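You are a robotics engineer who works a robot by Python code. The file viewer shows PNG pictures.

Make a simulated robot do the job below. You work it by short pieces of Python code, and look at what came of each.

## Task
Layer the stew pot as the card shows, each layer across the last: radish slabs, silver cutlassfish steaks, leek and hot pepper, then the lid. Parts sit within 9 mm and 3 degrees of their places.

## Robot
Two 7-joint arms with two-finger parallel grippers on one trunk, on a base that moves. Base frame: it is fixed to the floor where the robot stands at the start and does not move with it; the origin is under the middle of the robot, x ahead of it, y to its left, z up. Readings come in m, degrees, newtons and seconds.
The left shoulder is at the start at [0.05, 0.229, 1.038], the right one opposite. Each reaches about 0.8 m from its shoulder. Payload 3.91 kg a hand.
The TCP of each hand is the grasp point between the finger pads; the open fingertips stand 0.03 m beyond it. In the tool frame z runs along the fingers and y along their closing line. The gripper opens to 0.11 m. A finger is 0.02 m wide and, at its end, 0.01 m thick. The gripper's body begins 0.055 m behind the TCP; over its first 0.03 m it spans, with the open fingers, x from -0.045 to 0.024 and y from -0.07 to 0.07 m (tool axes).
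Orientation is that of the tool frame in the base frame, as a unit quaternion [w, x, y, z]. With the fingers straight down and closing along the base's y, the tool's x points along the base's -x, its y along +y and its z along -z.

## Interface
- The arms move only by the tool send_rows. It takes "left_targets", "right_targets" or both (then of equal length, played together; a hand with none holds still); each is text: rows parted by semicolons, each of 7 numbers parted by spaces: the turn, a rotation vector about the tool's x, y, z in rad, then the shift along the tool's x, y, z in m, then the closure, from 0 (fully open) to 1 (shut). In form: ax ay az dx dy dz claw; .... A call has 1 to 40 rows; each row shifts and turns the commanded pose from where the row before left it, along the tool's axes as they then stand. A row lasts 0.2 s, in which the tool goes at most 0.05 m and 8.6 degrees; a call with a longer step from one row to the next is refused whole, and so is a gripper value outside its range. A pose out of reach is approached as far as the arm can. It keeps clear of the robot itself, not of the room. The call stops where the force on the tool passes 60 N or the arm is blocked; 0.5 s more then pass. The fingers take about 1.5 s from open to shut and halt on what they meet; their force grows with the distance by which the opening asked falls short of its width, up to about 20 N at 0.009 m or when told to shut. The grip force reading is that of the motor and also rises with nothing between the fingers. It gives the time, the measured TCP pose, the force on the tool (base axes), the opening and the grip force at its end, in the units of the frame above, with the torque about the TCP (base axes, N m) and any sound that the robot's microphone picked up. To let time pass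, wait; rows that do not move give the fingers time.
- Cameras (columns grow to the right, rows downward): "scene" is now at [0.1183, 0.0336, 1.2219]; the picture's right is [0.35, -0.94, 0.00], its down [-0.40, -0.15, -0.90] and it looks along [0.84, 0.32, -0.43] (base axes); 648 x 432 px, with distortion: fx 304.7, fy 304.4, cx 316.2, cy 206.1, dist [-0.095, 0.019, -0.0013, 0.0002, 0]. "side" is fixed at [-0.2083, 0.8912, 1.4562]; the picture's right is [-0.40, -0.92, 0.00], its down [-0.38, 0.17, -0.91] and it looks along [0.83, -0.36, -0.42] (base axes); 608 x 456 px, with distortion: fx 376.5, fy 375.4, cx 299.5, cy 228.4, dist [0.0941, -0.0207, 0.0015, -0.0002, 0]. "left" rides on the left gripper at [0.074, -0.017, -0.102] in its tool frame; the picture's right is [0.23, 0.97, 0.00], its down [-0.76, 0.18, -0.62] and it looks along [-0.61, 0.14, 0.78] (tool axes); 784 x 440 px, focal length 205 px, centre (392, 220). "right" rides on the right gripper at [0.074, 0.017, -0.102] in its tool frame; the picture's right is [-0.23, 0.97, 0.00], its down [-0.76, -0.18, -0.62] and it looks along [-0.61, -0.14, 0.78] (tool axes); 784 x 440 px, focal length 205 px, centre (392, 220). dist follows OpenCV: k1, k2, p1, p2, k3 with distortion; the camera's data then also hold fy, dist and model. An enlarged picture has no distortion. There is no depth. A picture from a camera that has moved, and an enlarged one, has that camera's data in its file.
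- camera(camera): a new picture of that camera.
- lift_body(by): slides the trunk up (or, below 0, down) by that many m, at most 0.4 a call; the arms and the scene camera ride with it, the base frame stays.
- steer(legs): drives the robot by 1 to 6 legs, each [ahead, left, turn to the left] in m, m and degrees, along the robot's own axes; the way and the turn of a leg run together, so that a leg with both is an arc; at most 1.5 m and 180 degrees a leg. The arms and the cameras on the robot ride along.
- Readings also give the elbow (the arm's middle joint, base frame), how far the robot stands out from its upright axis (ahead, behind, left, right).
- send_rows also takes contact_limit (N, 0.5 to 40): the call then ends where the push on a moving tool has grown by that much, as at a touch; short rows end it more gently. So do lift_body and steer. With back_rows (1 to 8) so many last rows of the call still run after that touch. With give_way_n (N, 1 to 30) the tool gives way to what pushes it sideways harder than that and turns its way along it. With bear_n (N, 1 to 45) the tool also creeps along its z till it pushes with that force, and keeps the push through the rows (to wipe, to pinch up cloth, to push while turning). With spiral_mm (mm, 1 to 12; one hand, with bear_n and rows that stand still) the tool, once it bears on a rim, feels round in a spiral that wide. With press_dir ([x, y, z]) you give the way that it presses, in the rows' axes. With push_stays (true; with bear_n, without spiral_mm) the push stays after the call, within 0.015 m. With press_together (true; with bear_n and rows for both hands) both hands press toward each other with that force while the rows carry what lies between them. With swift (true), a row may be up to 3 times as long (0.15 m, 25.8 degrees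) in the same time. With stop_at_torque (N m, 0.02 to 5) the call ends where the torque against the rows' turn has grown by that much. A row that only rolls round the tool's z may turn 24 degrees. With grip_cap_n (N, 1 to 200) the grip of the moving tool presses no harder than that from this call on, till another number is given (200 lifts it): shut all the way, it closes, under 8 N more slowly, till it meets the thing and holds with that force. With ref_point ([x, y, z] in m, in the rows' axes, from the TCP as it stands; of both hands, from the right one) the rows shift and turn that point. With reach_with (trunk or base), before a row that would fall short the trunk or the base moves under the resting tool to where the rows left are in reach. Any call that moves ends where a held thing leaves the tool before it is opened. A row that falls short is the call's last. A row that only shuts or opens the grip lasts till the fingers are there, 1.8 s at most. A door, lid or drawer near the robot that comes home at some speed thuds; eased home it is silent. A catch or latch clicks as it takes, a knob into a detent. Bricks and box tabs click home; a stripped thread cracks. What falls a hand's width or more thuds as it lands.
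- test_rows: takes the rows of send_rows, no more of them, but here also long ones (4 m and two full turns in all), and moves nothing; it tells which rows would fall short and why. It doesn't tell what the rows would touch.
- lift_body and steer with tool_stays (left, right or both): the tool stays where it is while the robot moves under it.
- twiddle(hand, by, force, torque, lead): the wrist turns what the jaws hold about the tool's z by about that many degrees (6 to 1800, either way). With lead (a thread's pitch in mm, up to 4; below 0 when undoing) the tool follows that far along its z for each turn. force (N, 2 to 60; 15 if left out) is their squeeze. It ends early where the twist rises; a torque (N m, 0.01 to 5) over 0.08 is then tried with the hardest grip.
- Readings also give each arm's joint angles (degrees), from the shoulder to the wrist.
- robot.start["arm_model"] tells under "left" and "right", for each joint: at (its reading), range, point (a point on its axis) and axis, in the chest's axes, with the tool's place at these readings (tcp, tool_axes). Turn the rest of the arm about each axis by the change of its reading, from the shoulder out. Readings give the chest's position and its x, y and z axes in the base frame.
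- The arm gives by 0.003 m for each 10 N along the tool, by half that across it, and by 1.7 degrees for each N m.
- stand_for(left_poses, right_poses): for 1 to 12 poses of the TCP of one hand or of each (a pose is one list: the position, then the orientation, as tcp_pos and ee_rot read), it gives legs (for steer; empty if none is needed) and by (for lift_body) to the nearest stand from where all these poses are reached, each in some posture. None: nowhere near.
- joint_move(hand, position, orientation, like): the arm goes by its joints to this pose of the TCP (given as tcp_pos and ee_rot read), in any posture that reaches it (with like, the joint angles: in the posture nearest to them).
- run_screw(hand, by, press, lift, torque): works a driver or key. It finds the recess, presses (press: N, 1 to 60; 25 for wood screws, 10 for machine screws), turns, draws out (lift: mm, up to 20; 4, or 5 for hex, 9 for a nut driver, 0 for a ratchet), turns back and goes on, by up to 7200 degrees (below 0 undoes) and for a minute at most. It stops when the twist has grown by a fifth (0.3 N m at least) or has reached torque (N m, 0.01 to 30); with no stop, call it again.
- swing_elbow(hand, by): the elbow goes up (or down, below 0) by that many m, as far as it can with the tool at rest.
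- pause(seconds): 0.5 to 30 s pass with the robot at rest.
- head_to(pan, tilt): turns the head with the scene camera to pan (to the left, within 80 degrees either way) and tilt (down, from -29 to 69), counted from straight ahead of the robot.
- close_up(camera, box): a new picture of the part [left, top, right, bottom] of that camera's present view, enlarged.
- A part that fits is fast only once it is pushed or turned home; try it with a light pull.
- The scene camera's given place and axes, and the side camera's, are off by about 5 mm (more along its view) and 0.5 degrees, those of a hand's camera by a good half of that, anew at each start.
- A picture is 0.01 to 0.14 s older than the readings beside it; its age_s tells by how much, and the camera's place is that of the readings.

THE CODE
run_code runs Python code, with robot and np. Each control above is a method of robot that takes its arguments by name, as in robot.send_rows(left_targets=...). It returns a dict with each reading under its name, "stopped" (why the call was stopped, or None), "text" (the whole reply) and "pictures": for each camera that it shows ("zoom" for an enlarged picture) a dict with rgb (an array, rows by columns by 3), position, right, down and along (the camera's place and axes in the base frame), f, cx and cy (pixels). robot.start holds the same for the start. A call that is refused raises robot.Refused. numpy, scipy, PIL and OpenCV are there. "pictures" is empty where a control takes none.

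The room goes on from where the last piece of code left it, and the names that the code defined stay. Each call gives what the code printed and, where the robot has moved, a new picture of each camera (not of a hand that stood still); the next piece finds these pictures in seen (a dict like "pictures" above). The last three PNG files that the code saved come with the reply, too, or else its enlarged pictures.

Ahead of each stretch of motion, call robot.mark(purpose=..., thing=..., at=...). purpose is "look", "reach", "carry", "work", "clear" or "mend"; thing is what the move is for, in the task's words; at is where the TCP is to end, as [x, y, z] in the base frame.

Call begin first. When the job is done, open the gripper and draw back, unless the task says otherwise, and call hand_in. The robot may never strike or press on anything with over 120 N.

Request:
begin()

```text
The code runs in /workdir/runs/start0.
t: 0.0
left_tcp_pos: [0.3495, 0.2895, 1.0638]
left_ee_rot: [0.0, 0.001, 1.0, -0.001]
left_contact_force: [-0.3, -0.4, 0.8]
left_torque: [0.01, 0.01, -0.01]
left_finger_gap: 0.1101
left_grasp_force: 0.0
left_joint angles: [-13.0, 127.1, 37.3, 112.0, -49.1, 92.8, -140.3]
left_elbow: [0.1125, 0.4704, 1.2295]
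right_tcp_pos: [0.4121, -0.063, 1.0841]
right_ee_rot: [0.0, 0.0, 1.0, 0.0]
right_contact_force: [0.7, 0.6, -1.0]
right_torque: [0.0, 0.05, 0.0]
right_finger_gap: 0.1099
right_grasp_force: 0.1
right_joint angles: [108.9, 20.2, -70.6, 89.0, -70.9, 115.2, -103.8]
right_elbow: [0.3301, -0.3159, 1.1397]
trunk travel left (down, up): [-0.258, 0.245]
robot x, y, heading: [0.0011, 0.0021, -0.0]
stands out: [0.457, 0.295, 0.544, 0.386]
chest position: [-0.0006, 0.0003, 1.0377]
chest axes: [[1.0, 0.0, 0.0], [0.0, 1.0, 0.0], [0.0, 0.0, 1.0]]
head pan, tilt: [20.7, 25.5]
at 0 s; pictures: scene, right, left, side
```

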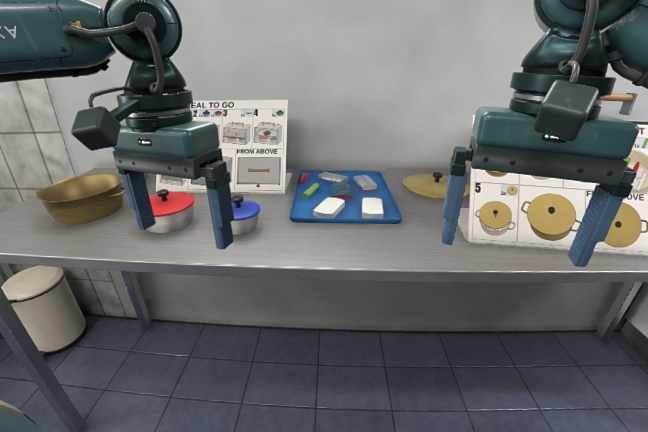

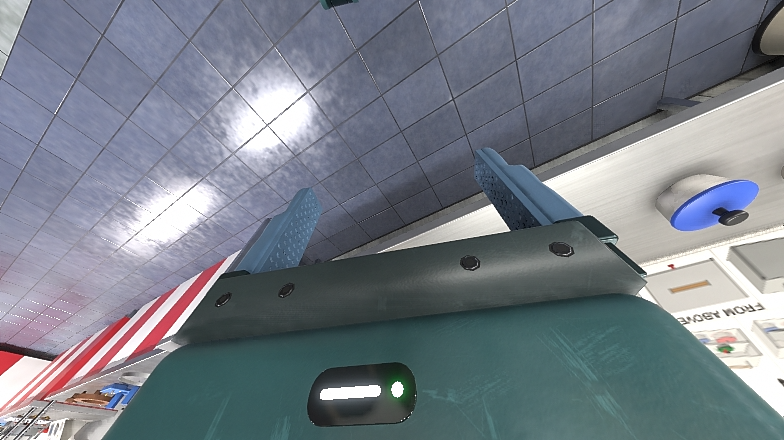

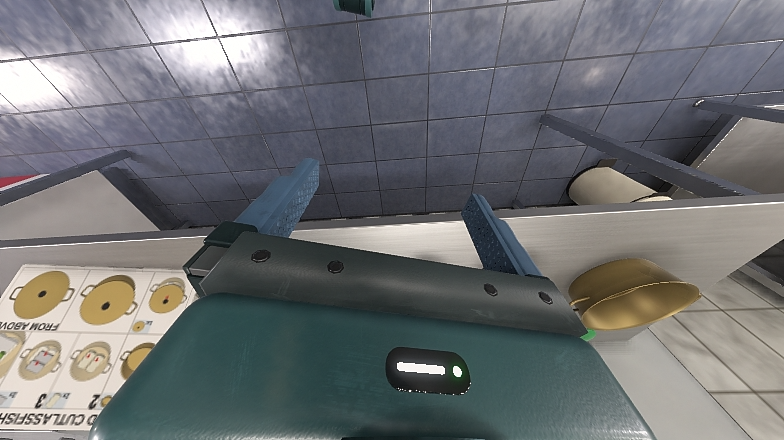

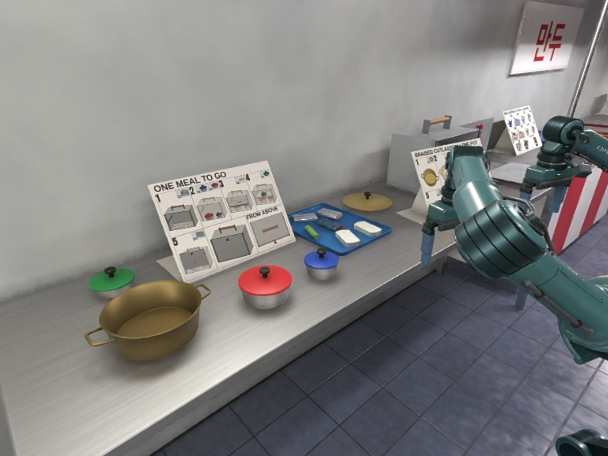

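```python
from PIL import Image
import cv2
print(robot.start.keys())
print(robot.start['arm_model'])
def save(p,name):
    Image.fromarray(p['rgb']).save(name)
r=robot.close_up(camera='left',box=[0,250,200,440]); print(r['text']); save(r['pictures']['zoom'],'a.png')
r=robot.close_up(camera='scene',box=[280,155,420,240]); print(r['text']);save(r['pictures']['zoom'],'b.png')
r=robot.close_up(camera='side',box=[280,185,400,265]); print(r['text']);save(r['pictures']['zoom'],'c.png')
print({k:(v if k!='rgb' else v.shape) for k,v in r['pictures']['zoom'].items()})
```

```text
dict_keys(['stopped', 'text', 't', 'left_tcp_pos', 'left_ee_rot', 'left_contact_force', 'left_torque', 'left_finger_gap', 'left_grasp_force', 'left_joint angles', 'left_elbow', 'right_tcp_pos', 'right_ee_rot', 'right_contact_force', 'right_torque', 'right_finger_gap', 'right_grasp_force', 'right_joint angles', 'right_elbow', 'trunk travel left (down, up)', 'robot x, y, heading', 'stands out', 'chest position', 'chest axes', 'head pan, tilt', 'pictures', 'arm_model'])
{'left': {'at': [-13.05, 127.12, 37.26, 111.99, -49.1, 92.82, -140.35], 'range': [[-66.0, 170.0], [-23.0, 147.0], [-147.0, 147.0], [2.0, 144.0], [-164.0, 164.0], [-115.0, 115.0], [-172.0, 172.0]], 'point': [[0.05, 0.1646, 0.0], [0.05, 0.229, 0.0], [0.0627, 0.3032, 0.0547], [0.1099, 0.4689, 0.1881], [0.1929, 0.4198, 0.2059], [0.3498, 0.2897, 0.2159], [0.3498, 0.2897, 0.1609]], 'axis': [[0.0, -1.0, 0.0], [0.9742, 0.0, -0.2258], [-0.1363, -0.7974, -0.5879], [0.4464, 0.4803, -0.755], [-0.7691, 0.6373, -0.0493], [0.6381, 0.77, -0.0001], [0.0, 0.0001, 1.0]], 'slides': [False, False, False, False, False, False, False], 'tcp': [0.3498, 0.2897, 0.0259], 'tool_axes': [[-1.0, -0.0001, 0.0], [-0.0001, 1.0, -0.0001], [0.0, -0.0001, -1.0]]}, 'right': {'at':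 [108.87, 20.22, -70.58, 89.0, -70.9, 115.16, -103.83], 'range': [[-66.0, 170.0], [-23.0, 147.0], [-147.0, 147.0], [2.0, 144.0], [-164.0, 164.0], [-115.0, 115.0], [-172.0, 172.0]], 'point': [[0.05, -0.1646, 0.0], [0.05, -0.229, 0.0], [0.1326, -0.2611, 0.0282], [0.3293, -0.3184, 0.1025], [0.3677, -0.2413, 0.1492], [0.4119, -0.062, 0.236], [0.4119, -0.062, 0.181]], 'axis': [[0.0, -1.0, 0.0], [0.3235, 0.0, -0.9462], [0.8879, -0.3456, 0.3035], [-0.4138, -0.312, 0.8552], [0.2164, 0.8788, 0.4252], [-0.971, 0.239, 0.0001], [0.0, 0.0001, -1.0]], 'slides': [False, False, False, False, False, False, False], 'tcp': [0.4119, -0.062, 0.046], 'tool_axes': [[-1.0, 0.0, 0.0], [0.0, 1.0, 0.0001], [0.0, 0.0001, -1.0]]}}
2.32 times; it has an f, cx and cy of its own
4.58 times; it has an f, cx and cy of its own
5.10 times; it has an f, cx and cy of its own
{'position': array([-0.2083,  0.8912,  1.4562]), 'right': array([-0.4018, -0.9157,  0.    ]), 'down': array([-0.3846,  0.1687, -0.9075]), 'along': array([ 0.8311, -0.3647, -0.42  ]), 'f': 1918.5, 'cx': 99.2, 'cy': 244.5, 'age_s': 0.066, 'rgb': (454, 608, 3)}
at 0 s; pictures: a.png, b.png, c.png
```

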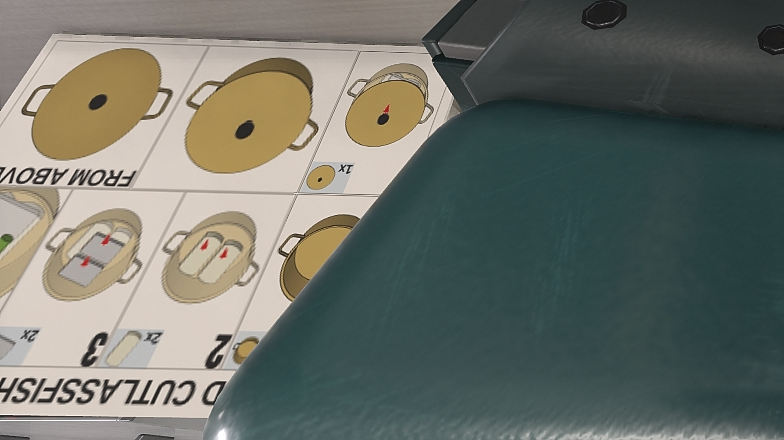

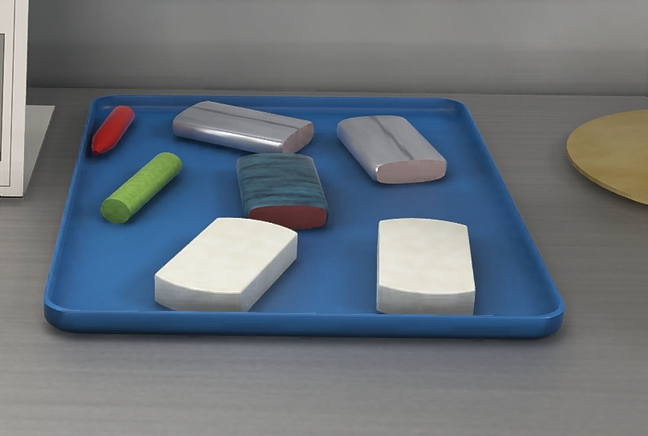

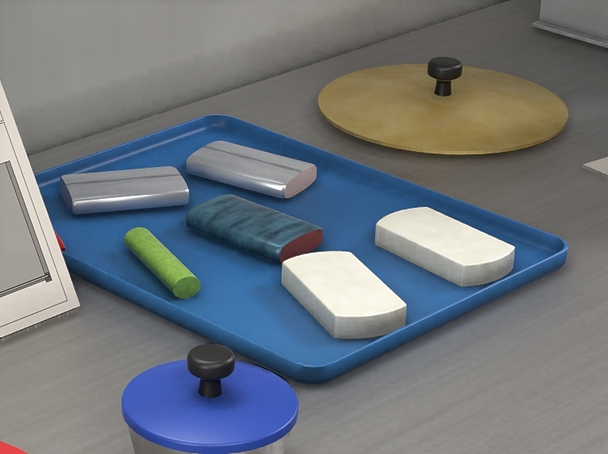

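```python
r=robot.close_up(camera='scene',box=[460,120,648,260]); print(r['text']); save(r['pictures']['zoom'],'a.png')
r=robot.close_up(camera='side',box=[400,130,500,210]); print(r['text']);save(r['pictures']['zoom'],'b.png')
r=robot.close_up(camera='side',box=[70,260,230,380]); print(r['text']);save(r['pictures']['zoom'],'c.png')
print({k:(v if k!='rgb' else v.shape) for k,v in robot.start['pictures']['scene'].items()})
```

```text
2.80 times; it has an f, cx and cy of its own
5.72 times; it has an f, cx and cy of its own
3.83 times; it has an f, cx and cy of its own
{'position': array([0.1183, 0.0336, 1.2219]), 'right': array([ 0.353 , -0.9356,  0.    ]), 'down': array([-0.4022, -0.1517, -0.9029]), 'along': array([ 0.8448,  0.3187, -0.4299]), 'f': 304.7, 'cx': 316.2, 'cy': 206.1, 'fy': 304.4, 'dist': array([-0.095 ,  0.019 , -0.0013,  0.0002,  0.    ]), 'model': 'radial', 'age_s': 0.024, 'rgb': (432, 648, 3)}
at 0 s; pictures: a.png, b.png, c.png
```

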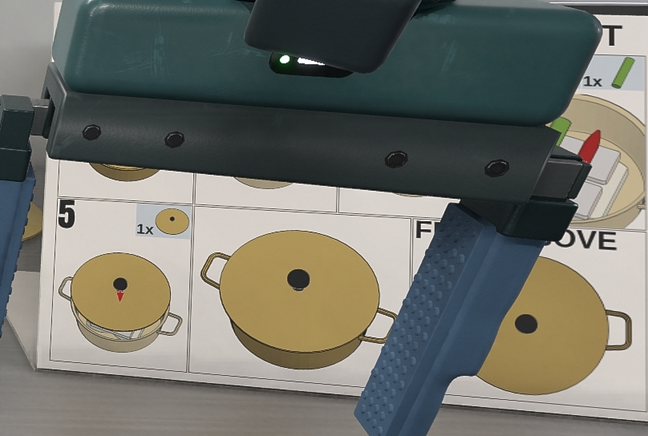

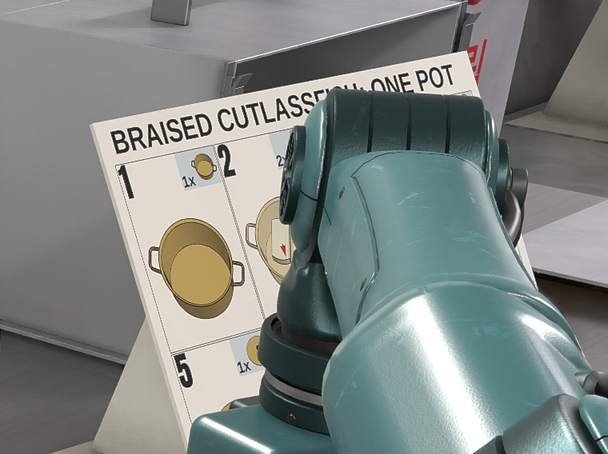

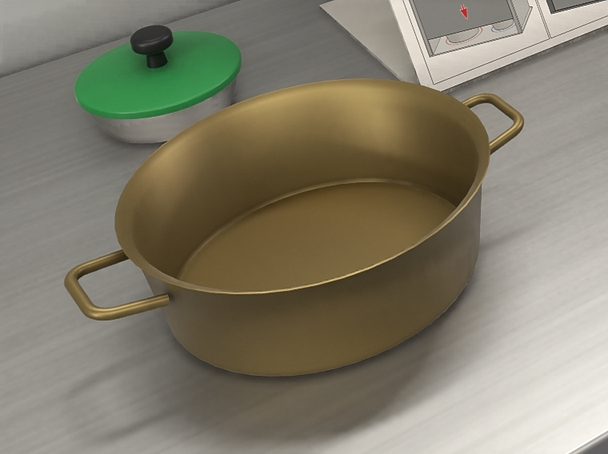

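```python
def ray(p,u,v):
    f=p['f']; fy=p.get('fy',f)
    if 'dist' in p and p['dist'] is not None:
        K=np.array([[f,0,p['cx']],[0,fy,p['cy']],[0,0,1]])
        x,y=cv2.undistortPointsIter(np.array([[[u,v]]],float),K,np.array(p['dist'],float),None,None,(3,50,1e-9))[0,0]
    else:
        x=(u-p['cx'])/f; y=(v-p['cy'])/fy
    d=np.array(p['right'])*x+np.array(p['down'])*y+np.array(p['along'])
    return np.array(p['position'],float),d/np.linalg.norm(d)
def onz(p,u,v,z):
    o,d=ray(p,u,v); return o+d*(z-o[2])/d[2]
def proj(p,X):
    X=np.atleast_2d(X)-p['position']
    z=X@p['along']; x=X@p['right']/z; y=X@p['down']/z
    if 'dist' in p and p['dist'] is not None:
        k1,k2,p1,p2,k3=p['dist']; r2=x*x+y*y
        s=1+k1*r2+k2*r2**2+k3*r2**3
        x,y=x*s+2*p1*x*y+p2*(r2+2*x*x), y*s+p1*(r2+2*y*y)+2*p2*x*y
    return np.c_[x*p['f']+p['cx'],y*p.get('fy',p['f'])+p['cy']]
def tri(obs):
    A=np.zeros((3,3));b=np.zeros(3);R=[]
    for p,u,v in obs:
        o,d=ray(p,u,v);M=np.eye(3)-np.outer(d,d);A+=M;b+=M@o;R.append((o,M))
    X=np.linalg.solve(A,b)
    return X,[round(float(np.linalg.norm(M@(X-o))),4) for o,M in R]
np.set_printoptions(precision=4,suppress=True)
S0=robot.start['pictures']['scene'];D0=robot.start['pictures']['side'];L0=robot.start['pictures']['left']
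def cu(cam,box): return robot.close_up(camera=cam,box=box)['pictures']['zoom']
sT=cu('scene',[280,155,420,240]); dT=cu('side',[280,185,400,265])
print('radish R corners')
print(tri([(sT,377,285),(dT,460,264)]))
print(tri([(sT,475,289),(dT,514,246)]))
print(tri([(sT,467,225),(dT,425,207)]))
print(tri([(sT,379,221),(dT,376,223)]))
print('radish L')
print(tri([(sT,155,276),(dT,334,317)]))
print(tri([(sT,241,293),(dT,407,303)]))
print(tri([(sT,297,233),(dT,350,252)]))
print(tri([(sT,219,217),(dT,281,262)]))
print('lid knob',tri([(S0,437,174),(dT,444,64)]))
print('blue knob',tri([(S0,237,198),(dT,211,356)]))
print('red knob',tri([(S0,163,192),(D0,264,269)]))
```

```text
radish R corners
(array([0.8065, 0.1685, 0.8763]), [0.0003, 0.0003])
(array([0.8163, 0.1165, 0.8774]), [0.0006, 0.0006])
(array([0.9037, 0.1357, 0.8762]), [0.0006, 0.0006])
(array([0.8901, 0.1866, 0.8771]), [0.0, 0.0])
radish L
(array([0.7753, 0.2884, 0.8745]), [0.0005, 0.0005])
(array([0.769 , 0.2355, 0.8767]), [0.0, 0.0])
(array([0.8561, 0.2286, 0.8764]), [0.0003, 0.0003])
(array([0.8637, 0.2804, 0.8754]), [0.0006, 0.0006])
lid knob (array([ 1.1007, -0.0064,  0.9046]), [0.0007, 0.0007])
blue knob (array([0.6626, 0.4385, 0.9322]), [0.0002, 0.0002])
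red knob (array([0.6218, 0.63  , 0.9363]), [0.0003, 0.0003])
at 0 s; pictures: 008_zoom.png, 009_zoom.png
```

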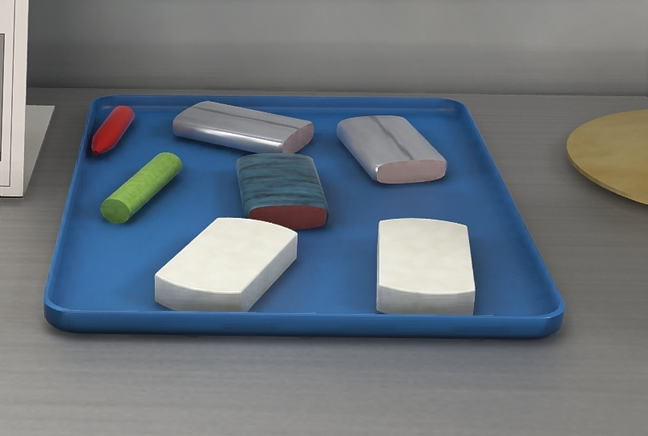

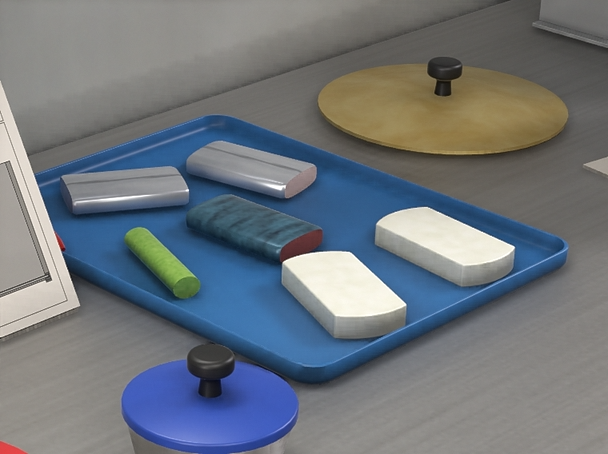

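```python
def ortho(p,z,x0,x1,y0,y1,res,grid=0.1):
    xs=np.arange(x1,x0,-res); ys=np.arange(y1,y0,-res)
    Y,X=np.meshgrid(ys,xs)
    P=np.c_[X.ravel(),Y.ravel(),np.full(X.size,z)]
    uv=proj(p,P).astype(np.float32)
    Q=P-p['position']; zz=Q@p['along']
    bad=(zz<0.01)
    if 'dist' in p: bad|=(np.hypot(Q@p['right'],Q@p['down'])/np.maximum(zz,1e-6)>1.6)
    uv[bad]=-10
    im=cv2.remap(p['rgb'],uv[:,0].reshape(X.shape),uv[:,1].reshape(X.shape),cv2.INTER_CUBIC)
    if grid:
        for x in np.arange(np.ceil(x0/grid)*grid,x1,grid):
            r=int(round((x1-x)/res)); ov=im.copy(); cv2.line(ov,(0,r),(im.shape[1],r),(255,255,0),1); im=cv2.addWeighted(ov,.4,im,.6,0); cv2.putText(im,'%.2f'%x,(0,r),0,0.4,(255,0,0),1)
        for y in np.arange(np.ceil(y0/grid)*grid,y1,grid):
            c=int(round((y1-y)/res)); ov=im.copy(); cv2.line(ov,(c,0),(c,im.shape[0]),(255,255,0),1); im=cv2.addWeighted(ov,.4,im,.6,0); cv2.putText(im,'%.2f'%y,(c,10),0,0.4,(255,0,0),1)
    return im
Image.fromarray(ortho(D0,0.85,0.1,1.4,-0.6,1.4,0.002)).save('a.png')
Image.fromarray(ortho(S0,0.85,0.1,1.4,-0.6,1.4,0.002)).save('b.png')
sP=cu('scene',[25,160,145,240]); save(sP,'c.png')
```

```text
at 0 s; pictures: a.png, b.png, c.png
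```

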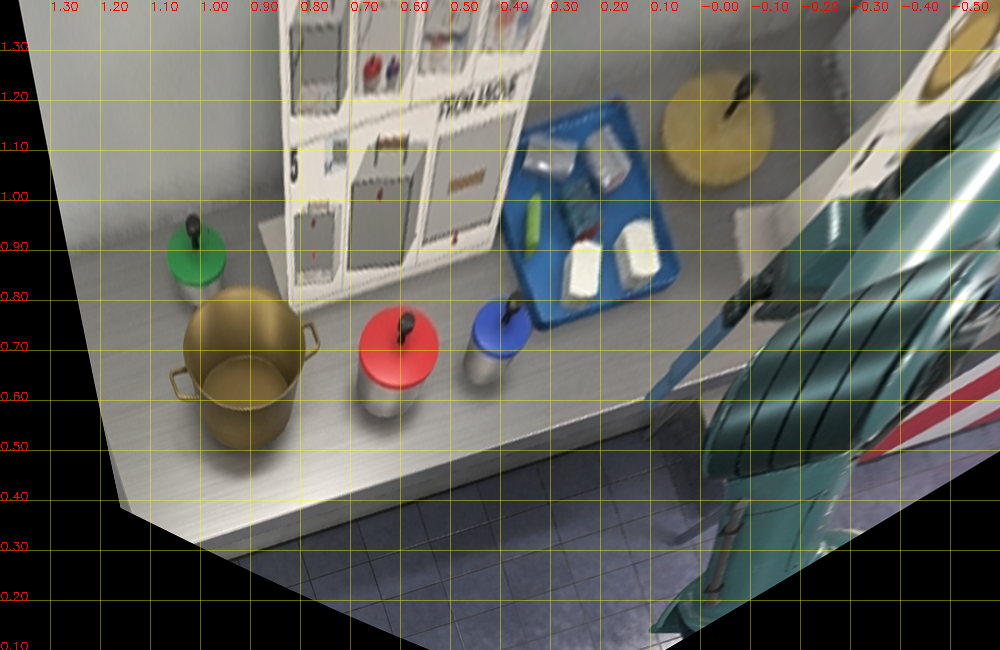

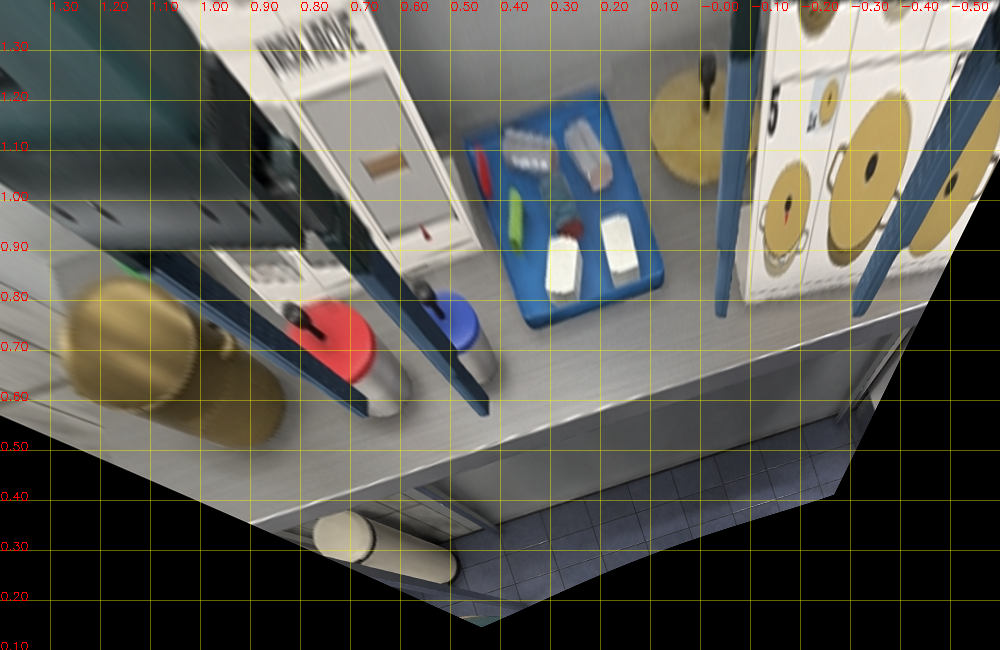

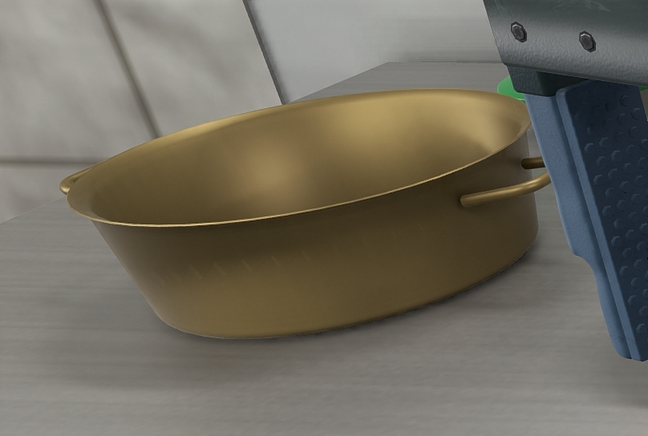

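```python
l1=cu('left',[0,325,130,398]); Image.fromarray(l1['rgb'][::-1,::-1]).resize((1568,880),Image.LANCZOS).save('a.png')
print(onz(S0,80,428,0),onz(S0,148,326,0),onz(S0,602,337,0),onz(S0,50,352,0))
print(onz(L0,545,120,0),onz(L0,130,155,0))
d1=cu('side',[420,230,608,456]); save(d1,'b.png')
l2=cu('left',[290,0,420,73]); save(l2,'c.png')
```

```text
[0.345  1.0858 0.    ] [0.8411 1.2463 0.    ] [ 1.5663 -0.9897  0.    ] [0.5152 1.5648 0.    ]
[0.3469 1.1101 0.    ] [ 1.0577 -1.107   0.    ]
at 0 s; pictures: a.png, b.png, c.png
```

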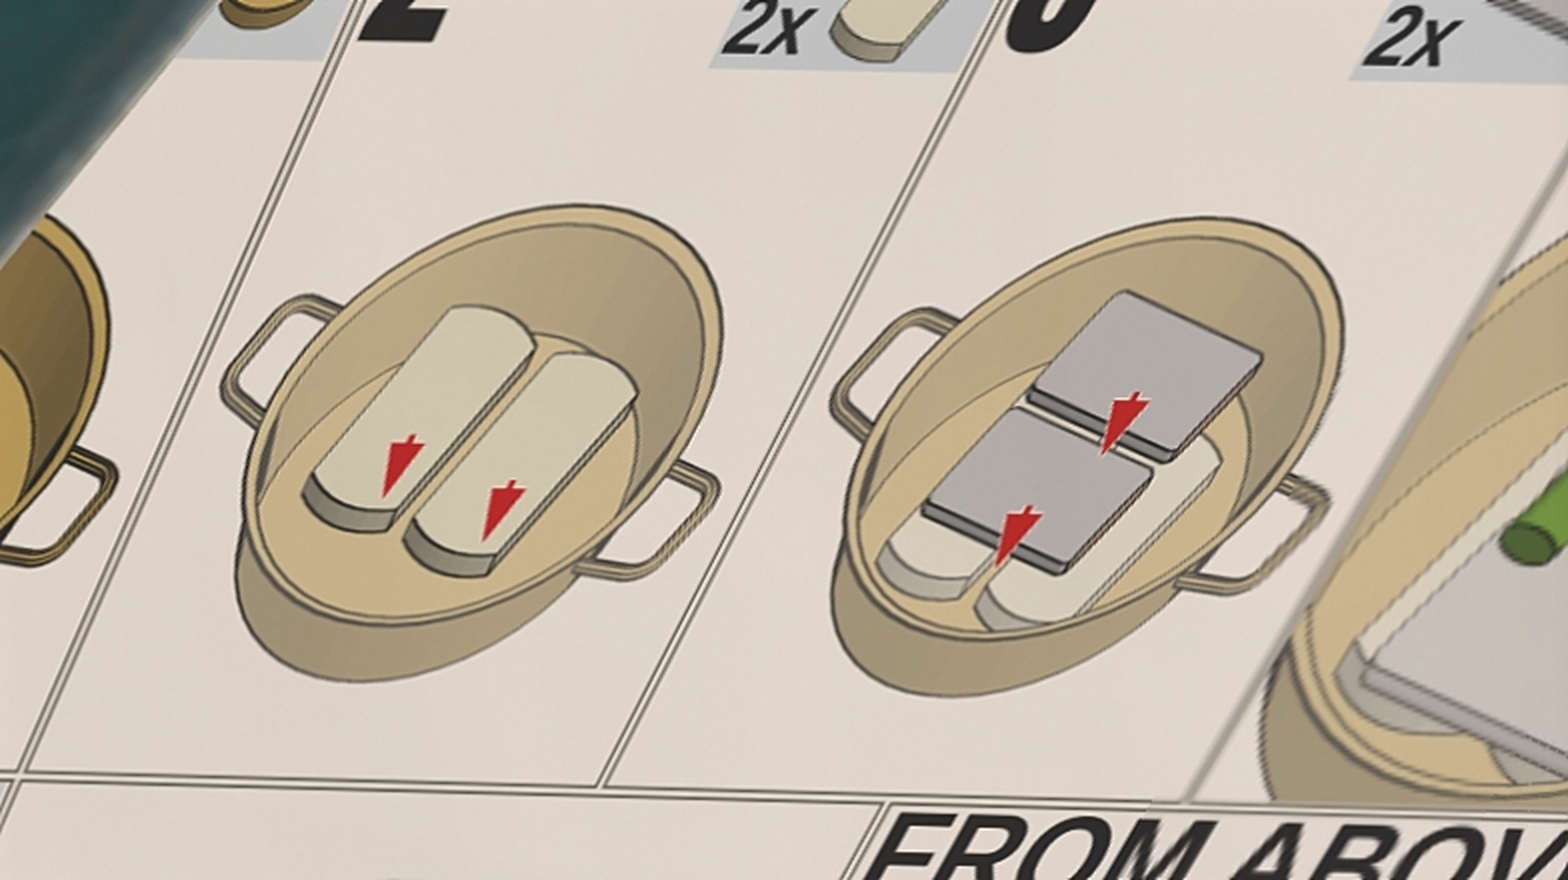

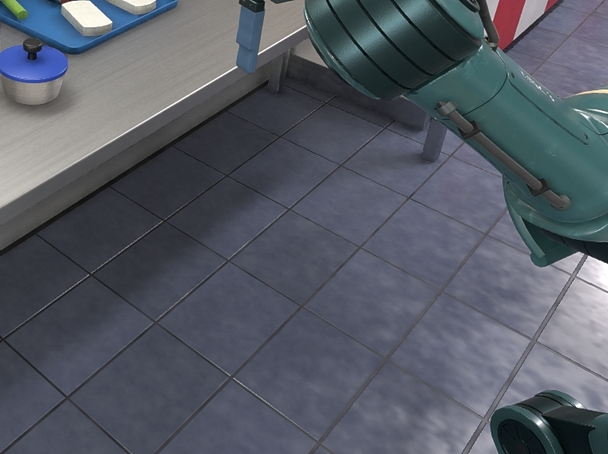

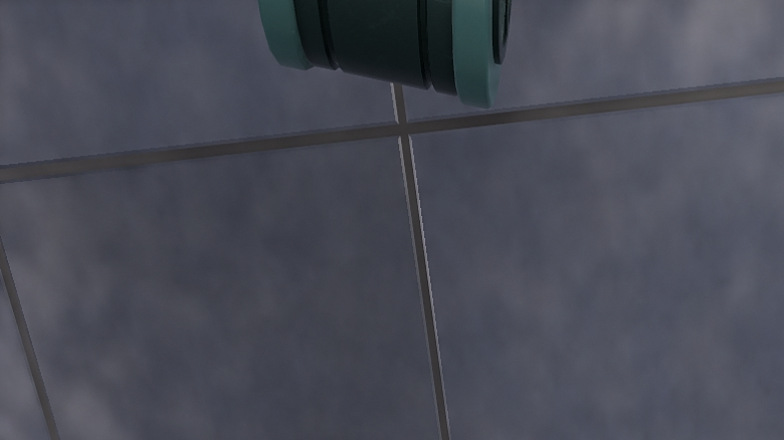

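```python
from scipy.spatial.transform import Rotation as Rot
from scipy.optimize import least_squares
AM=robot.start['arm_model']
def fk(h,q):
    m=AM[h]; R=np.eye(3); t=np.zeros(3); pts=[]
    for i in range(7):
        a=np.array(m['axis'][i]); a/=np.linalg.norm(a); p=np.array(m['point'][i])
        pts.append(R@p+t)
        Ri=Rot.from_rotvec(a*np.radians(q[i]-m['at'][i])).as_matrix()
        t=R@(p-Ri@p)+t; R=R@Ri
    return R@np.array(m['tcp'])+t, R@np.array(m['tool_axes']).T, np.array(pts)
def Rz(d): return Rot.from_euler('z',d,degrees=True).as_matrix()
RD=np.diag([-1.,1,-1])
def Rdown(yaw,tilt=0):
    # tilt>0: fingers lean forward (along heading yaw)
    return Rz(yaw)@Rot.from_euler('y',-tilt,degrees=True).as_matrix()@RD
def q_of(R):
    x,y,z,w=Rot.from_matrix(R).as_quat(); return [w,x,y,z]
def R_of(q): return Rot.from_quat([q[1],q[2],q[3],q[0]]).as_matrix()
def pose(p,R): return [float(a) for a in list(p)+q_of(R)]
for h in ['left','right']:
    P=np.array(AM[h]['point']); print(np.linalg.norm(P[3]-P[1]),np.linalg.norm(P[5]-P[3]))
print(robot.stand_for(left_poses=[pose([0.816,0.258,0.89],Rdown(-5))],right_poses=[pose([0.854,0.152,0.89],Rdown(12))])['text'])
print(robot.stand_for(left_poses=[pose([1.05,0.33,0.89],Rdown(65))],right_poses=[pose([1.05,0.21,0.89],Rdown(25))])['text'])
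print(robot.stand_for(left_poses=[pose([0.6,0.94,0.89],Rdown(18))],right_poses=[pose([0.6,0.88,0.89],Rdown(18))])['text'])
print(robot.stand_for(left_poses=[pose([0.6,0.94,0.91],Rdown(-72))],right_poses=[pose([0.6,0.88,0.91],Rdown(108))])['text'])
print(robot.stand_for(right_poses=[pose([1.1,0,0.92],Rdown(18))])['text'])
```

```text
0.3106793041063405 0.3007282660476065
0.31065591898433226 0.300642595119188
legs: [[0.375, 0.15, 0.0]]
by: 0.0
legs: None
by: None
legs: [[0.225, 0.75, 0.0]]
by: 0.0
legs: [[0.225, 0.75, 0.0]]
by: 0.0
legs: [[0.45, 0.075, 0.0], [0.0, 0.0, 30.0]]
by: 0.0
at 0 s; pictures: scene, side
```

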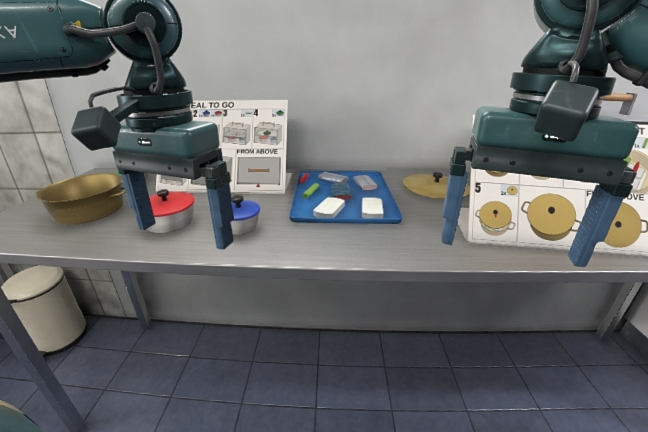

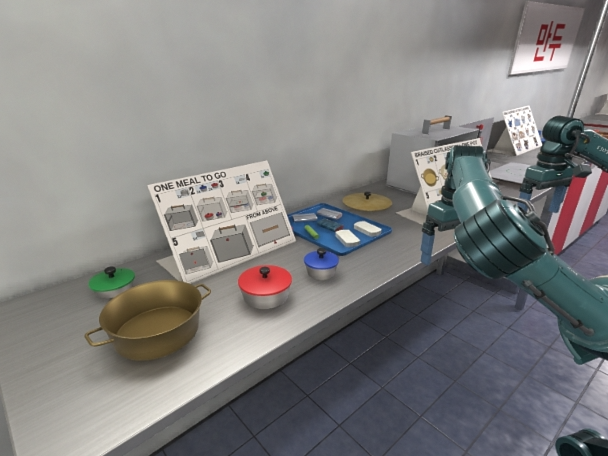

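```python
dP=cu('side',[75,265,220,370]); 
def show(p,name,s=2,pts=None,crop=None,lines=None,grid=0):
    im=p['rgb']
    x0,y0,x1,y1=crop if crop else (0,0,im.shape[1],im.shape[0])
    im=cv2.resize(im[y0:y1,x0:x1],None,fx=s,fy=s,interpolation=cv2.INTER_CUBIC)
    T=lambda uv:((np.atleast_2d(uv)-[x0,y0]+0.5)*s-0.5)
    if pts is not None:
        for u,v in T(pts): cv2.circle(im,(int(round(u*8)),int(round(v*8))),12,(255,0,255),-1,cv2.LINE_AA,3)
    if lines is not None:
        for L in lines: cv2.polylines(im,[np.round(T(L)*8).astype(np.int32)],False,(255,0,0),1,cv2.LINE_AA,3)
    Image.fromarray(im).save(name)
show(dP,'a.png');show(sP,'b.png')
print('card1 TR',tri([(S0,288,100),(D0,267,161)]),'BR',tri([(S0,285,193),(D0,296,240)]),'BL',tri([(S0,155,191),(D0,187,283)]))
dC=cu('side',[400,130,500,210])
print('card2 TL',tri([(S0,473,117),(dC,98,122)]))
print('card2 BL',onz(S0,468,242,0.85), onz(L0,186,270,0.85),'BR',onz(L0,23,264,0.85))
```

```text
card1 TR (array([1.0289, 0.4727, 1.1152]), [0.0, 0.0]) BR (array([0.8856, 0.4246, 0.8596]), [0.0009, 0.0009]) BL (array([0.7507, 0.8165, 0.8635]), [0.0022, 0.0022])
card2 TL (array([ 0.9115, -0.0584,  1.1176]), [0.0039, 0.0039])
card2 BL [ 0.7914 -0.0889  0.85  ] [ 0.7892 -0.1251  0.85  ] BR [ 0.8527 -0.4946  0.85  ]
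at 0 s; pictures: a.png, b.png
```

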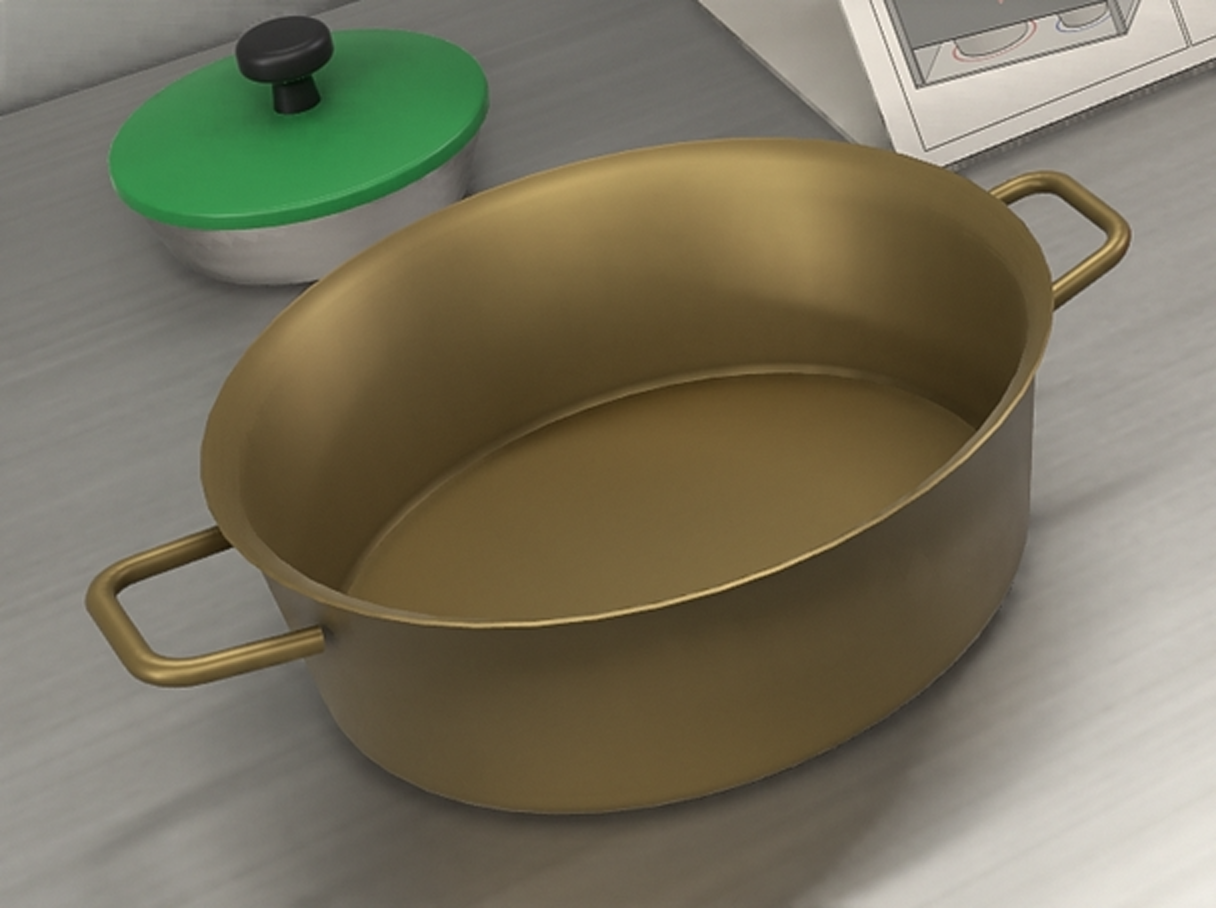

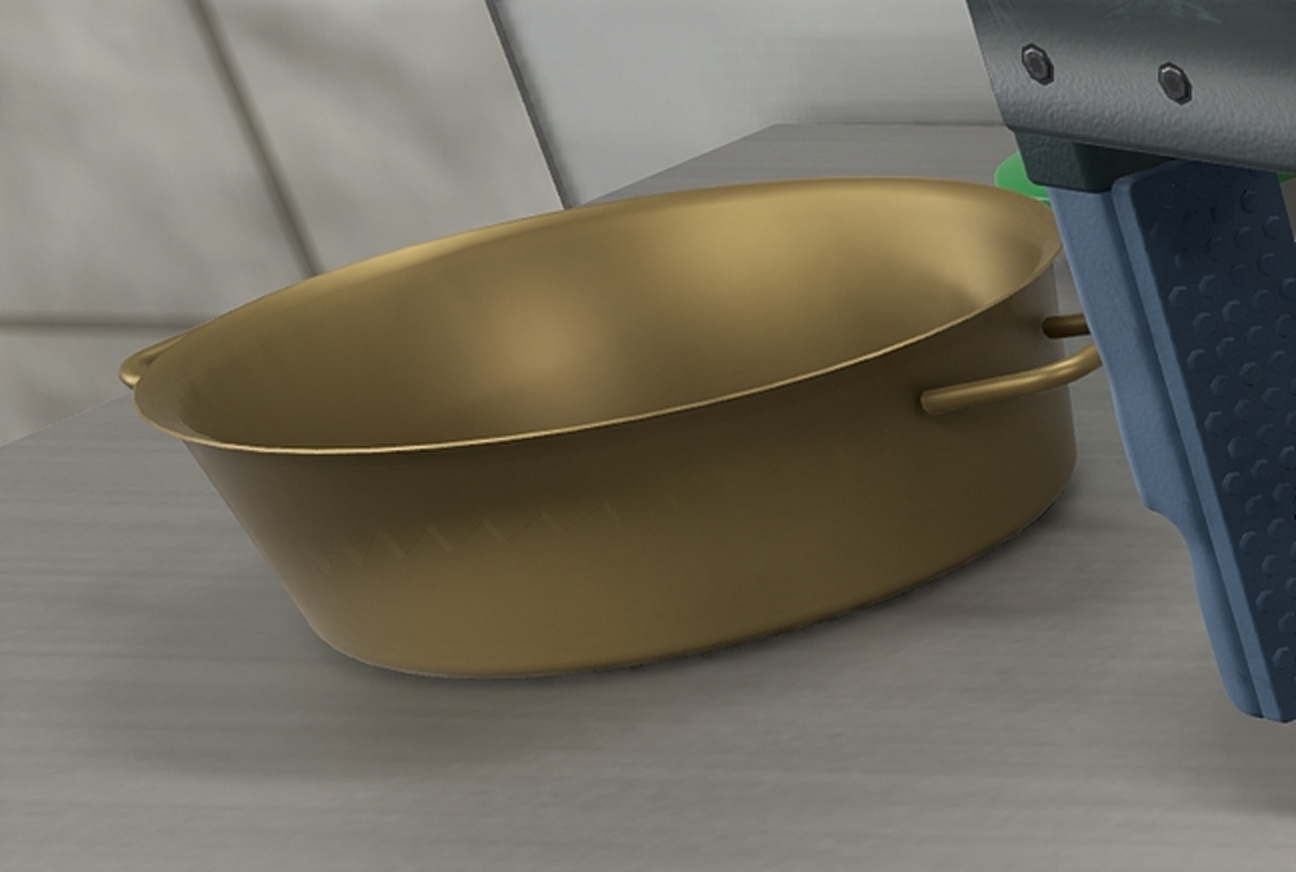

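```python
def un(pts,s=2,o=(0,0)): return (np.array(pts,float)+0.5)/s-0.5+o
rimD=un([(201,470),(216,400),(290,305),(400,230),(520,178),(640,147),(760,138),(880,149),(980,187),(1040,245),(1054,300),(1030,385),(950,472),(850,537),(750,580),(620,617),(500,628),(380,618),(280,583),(220,530)])
rimS=un([(134,400),(190,331),(320,273),(450,235),(570,207),(700,187),(850,177),(990,186),(1050,207),(1040,275),(950,329),(800,380),(650,417),(500,441),(330,455),(200,442)])
botD=un([(350,745),(440,798),(570,814),(700,796),(830,752),(940,680),(1005,600)])
botS=un([(340,652),(420,675),(520,678),(680,657),(850,612),(1000,542),(1060,495)])
def res(x):
    cx,cy,z,r,zb,rb=x; o=[]
    for p,P in [(dP,rimD),(sP,rimS)]:
        for u,v in P: o.append(np.hypot(*(onz(p,u,v,z)[:2]-[cx,cy]))-r)
    for p,P in [(dP,botD),(sP,botS)]:
        for u,v in P: o.append(np.hypot(*(onz(p,u,v,zb)[:2]-[cx,cy]))-rb)
    return o
s=least_squares(res,[.6,.91,.93,.11,.85,.09]); print(s.x,np.std(s.fun))
for z in [0.915,0.92]:
    H=[onz(dP,u,v,z) for u,v in un([(322,638),(180,673),(222,539),(125,571),(104,608),(138,657),(1062,293),(1108,258),(1000,196),(1025,186),(1070,189),(1113,222)])]
    H=np.array(H);print(H)
    a=(H[0]+H[1]+H[2]+H[3])/4; b=(H[6]+H[7]+H[8]+H[9])/4
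    print(np.degrees(np.arctan2(*(a-b)[1::-1]))-90,(a+b)/2)
```

```text
[0.5859 0.9085 0.9281 0.1069 0.8552 0.0918] 0.0006820433539902602
[[0.5168 0.9895 0.915 ]
 [0.5171 1.0206 0.915 ]
 [0.567  1.0125 0.915 ]
 [0.5633 1.0344 0.915 ]
 [0.5501 1.0384 0.915 ]
 [0.5273 1.03   0.915 ]
 [0.5886 0.7983 0.915 ]
 [0.6006 0.7829 0.915 ]
 [0.6453 0.8057 0.915 ]
 [0.6477 0.798  0.915 ]
 [0.6407 0.7861 0.915 ]
 [0.6183 0.7779 0.915 ]]
20.035245381017347 [0.5808 0.9052 0.915 ]
[[0.5101 0.9886 0.92  ]
 [0.5104 1.0194 0.92  ]
 [0.5598 1.0114 0.92  ]
 [0.5561 1.033  0.92  ]
 [0.5431 1.0371 0.92  ]
 [0.5205 1.0287 0.92  ]
 [0.5813 0.7991 0.92  ]
 [0.5931 0.7839 0.92  ]
 [0.6374 0.8065 0.92  ]
 [0.6398 0.7989 0.92  ]
 [0.6329 0.7871 0.92  ]
 [0.6106 0.779  0.92  ]]
20.035245381017347 [0.5735 0.9051 0.92  ]
at 0 s; pictures: none, as the robot has not moved
```

```python
robot.mark(purpose='look',thing='card',at=[0.412,-0.063,1.224])
r=robot.lift_body(by=0.14)
r=robot.head_to(pan=-12,tilt=25); print(r['text'])
ST=r
```

```text
t: 3.6
left_tcp_pos: [0.3507, 0.2902, 1.2055]
left_ee_rot: [0.0, 0.001, 1.0, -0.001]
left_contact_force: [-0.1, -0.7, 0.0]
left_torque: [0.01, 0.03, 0.01]
left_finger_gap: 0.1101
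left_grasp_force: 0.0
left_joint angles: [-13.0, 127.2, 37.3, 112.0, -49.0, 92.9, -140.4]
left_elbow: [0.1126, 0.4685, 1.3691]
right_tcp_pos: [0.4119, -0.0626, 1.2236]
right_ee_rot: [0.0, 0.0, 1.0, 0.0]
right_contact_force: [-0.2, 0.4, 0.0]
right_torque: [0.02, 0.01, -0.02]
right_finger_gap: 0.1099
right_grasp_force: 0.0
right_joint angles: [108.8, 20.2, -70.5, 89.0, -70.9, 115.3, -103.8]
right_elbow: [0.3285, -0.317, 1.2818]
trunk travel left (down, up): [-0.398, 0.105]
robot x, y, heading: [0.0011, 0.0021, -0.0]
stands out: [0.457, 0.295, 0.543, 0.386]
chest position: [0.0005, -0.0005, 1.1772]
chest axes: [[1.0, 0.0, 0.0], [0.0, 1.0, 0.0], [0.0, 0.0, 1.0]]
head pan, tilt: [-11.9, 24.9]
at 4 s; pictures: scene, right, left, side
```

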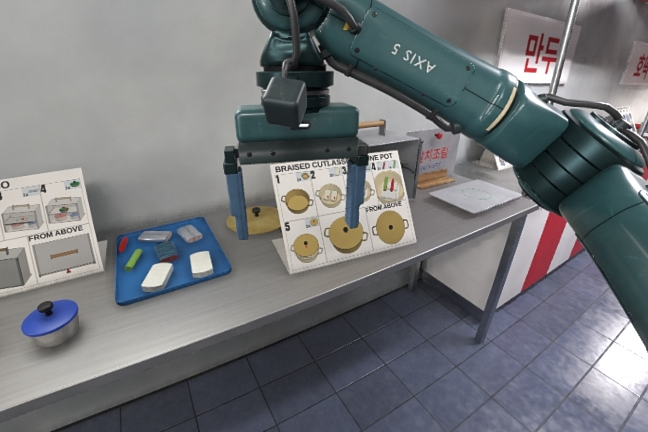

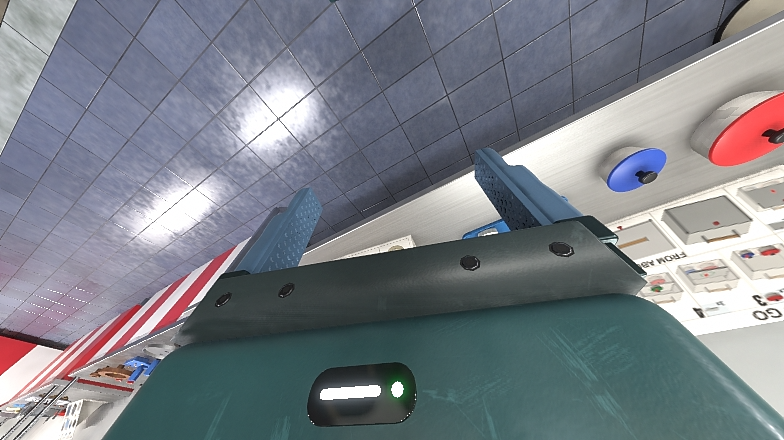

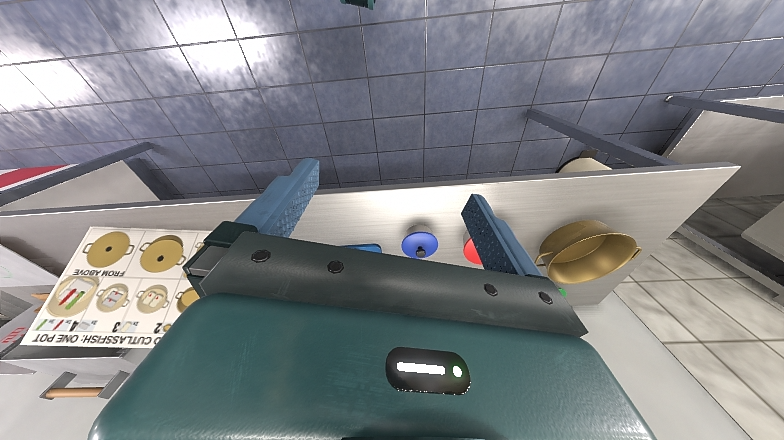

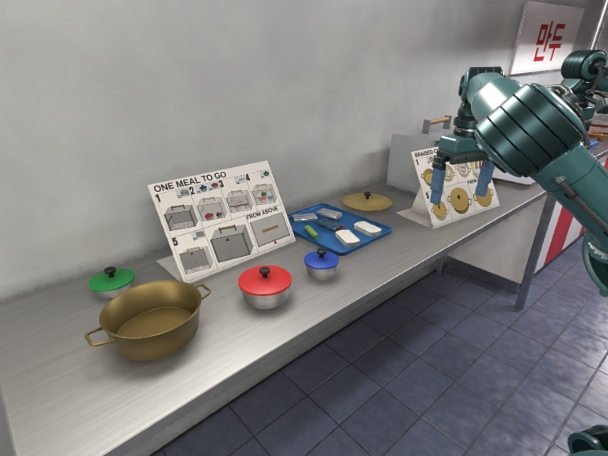

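```python
S1=seen['scene'];L1=seen['left']
c1=cu('scene',[305,145,413,217]); show(c1,'a.png')
c2=cu('scene',[245,140,445,280]); show(c2,'b.png')
c3=cu('left',[35,265,180,345]); Image.fromarray(c3['rgb'][::-1,::-1]).resize((1568,880),Image.LANCZOS).save('c.png')
```

```text
at 4 s; pictures: a.png, b.png, c.png
```

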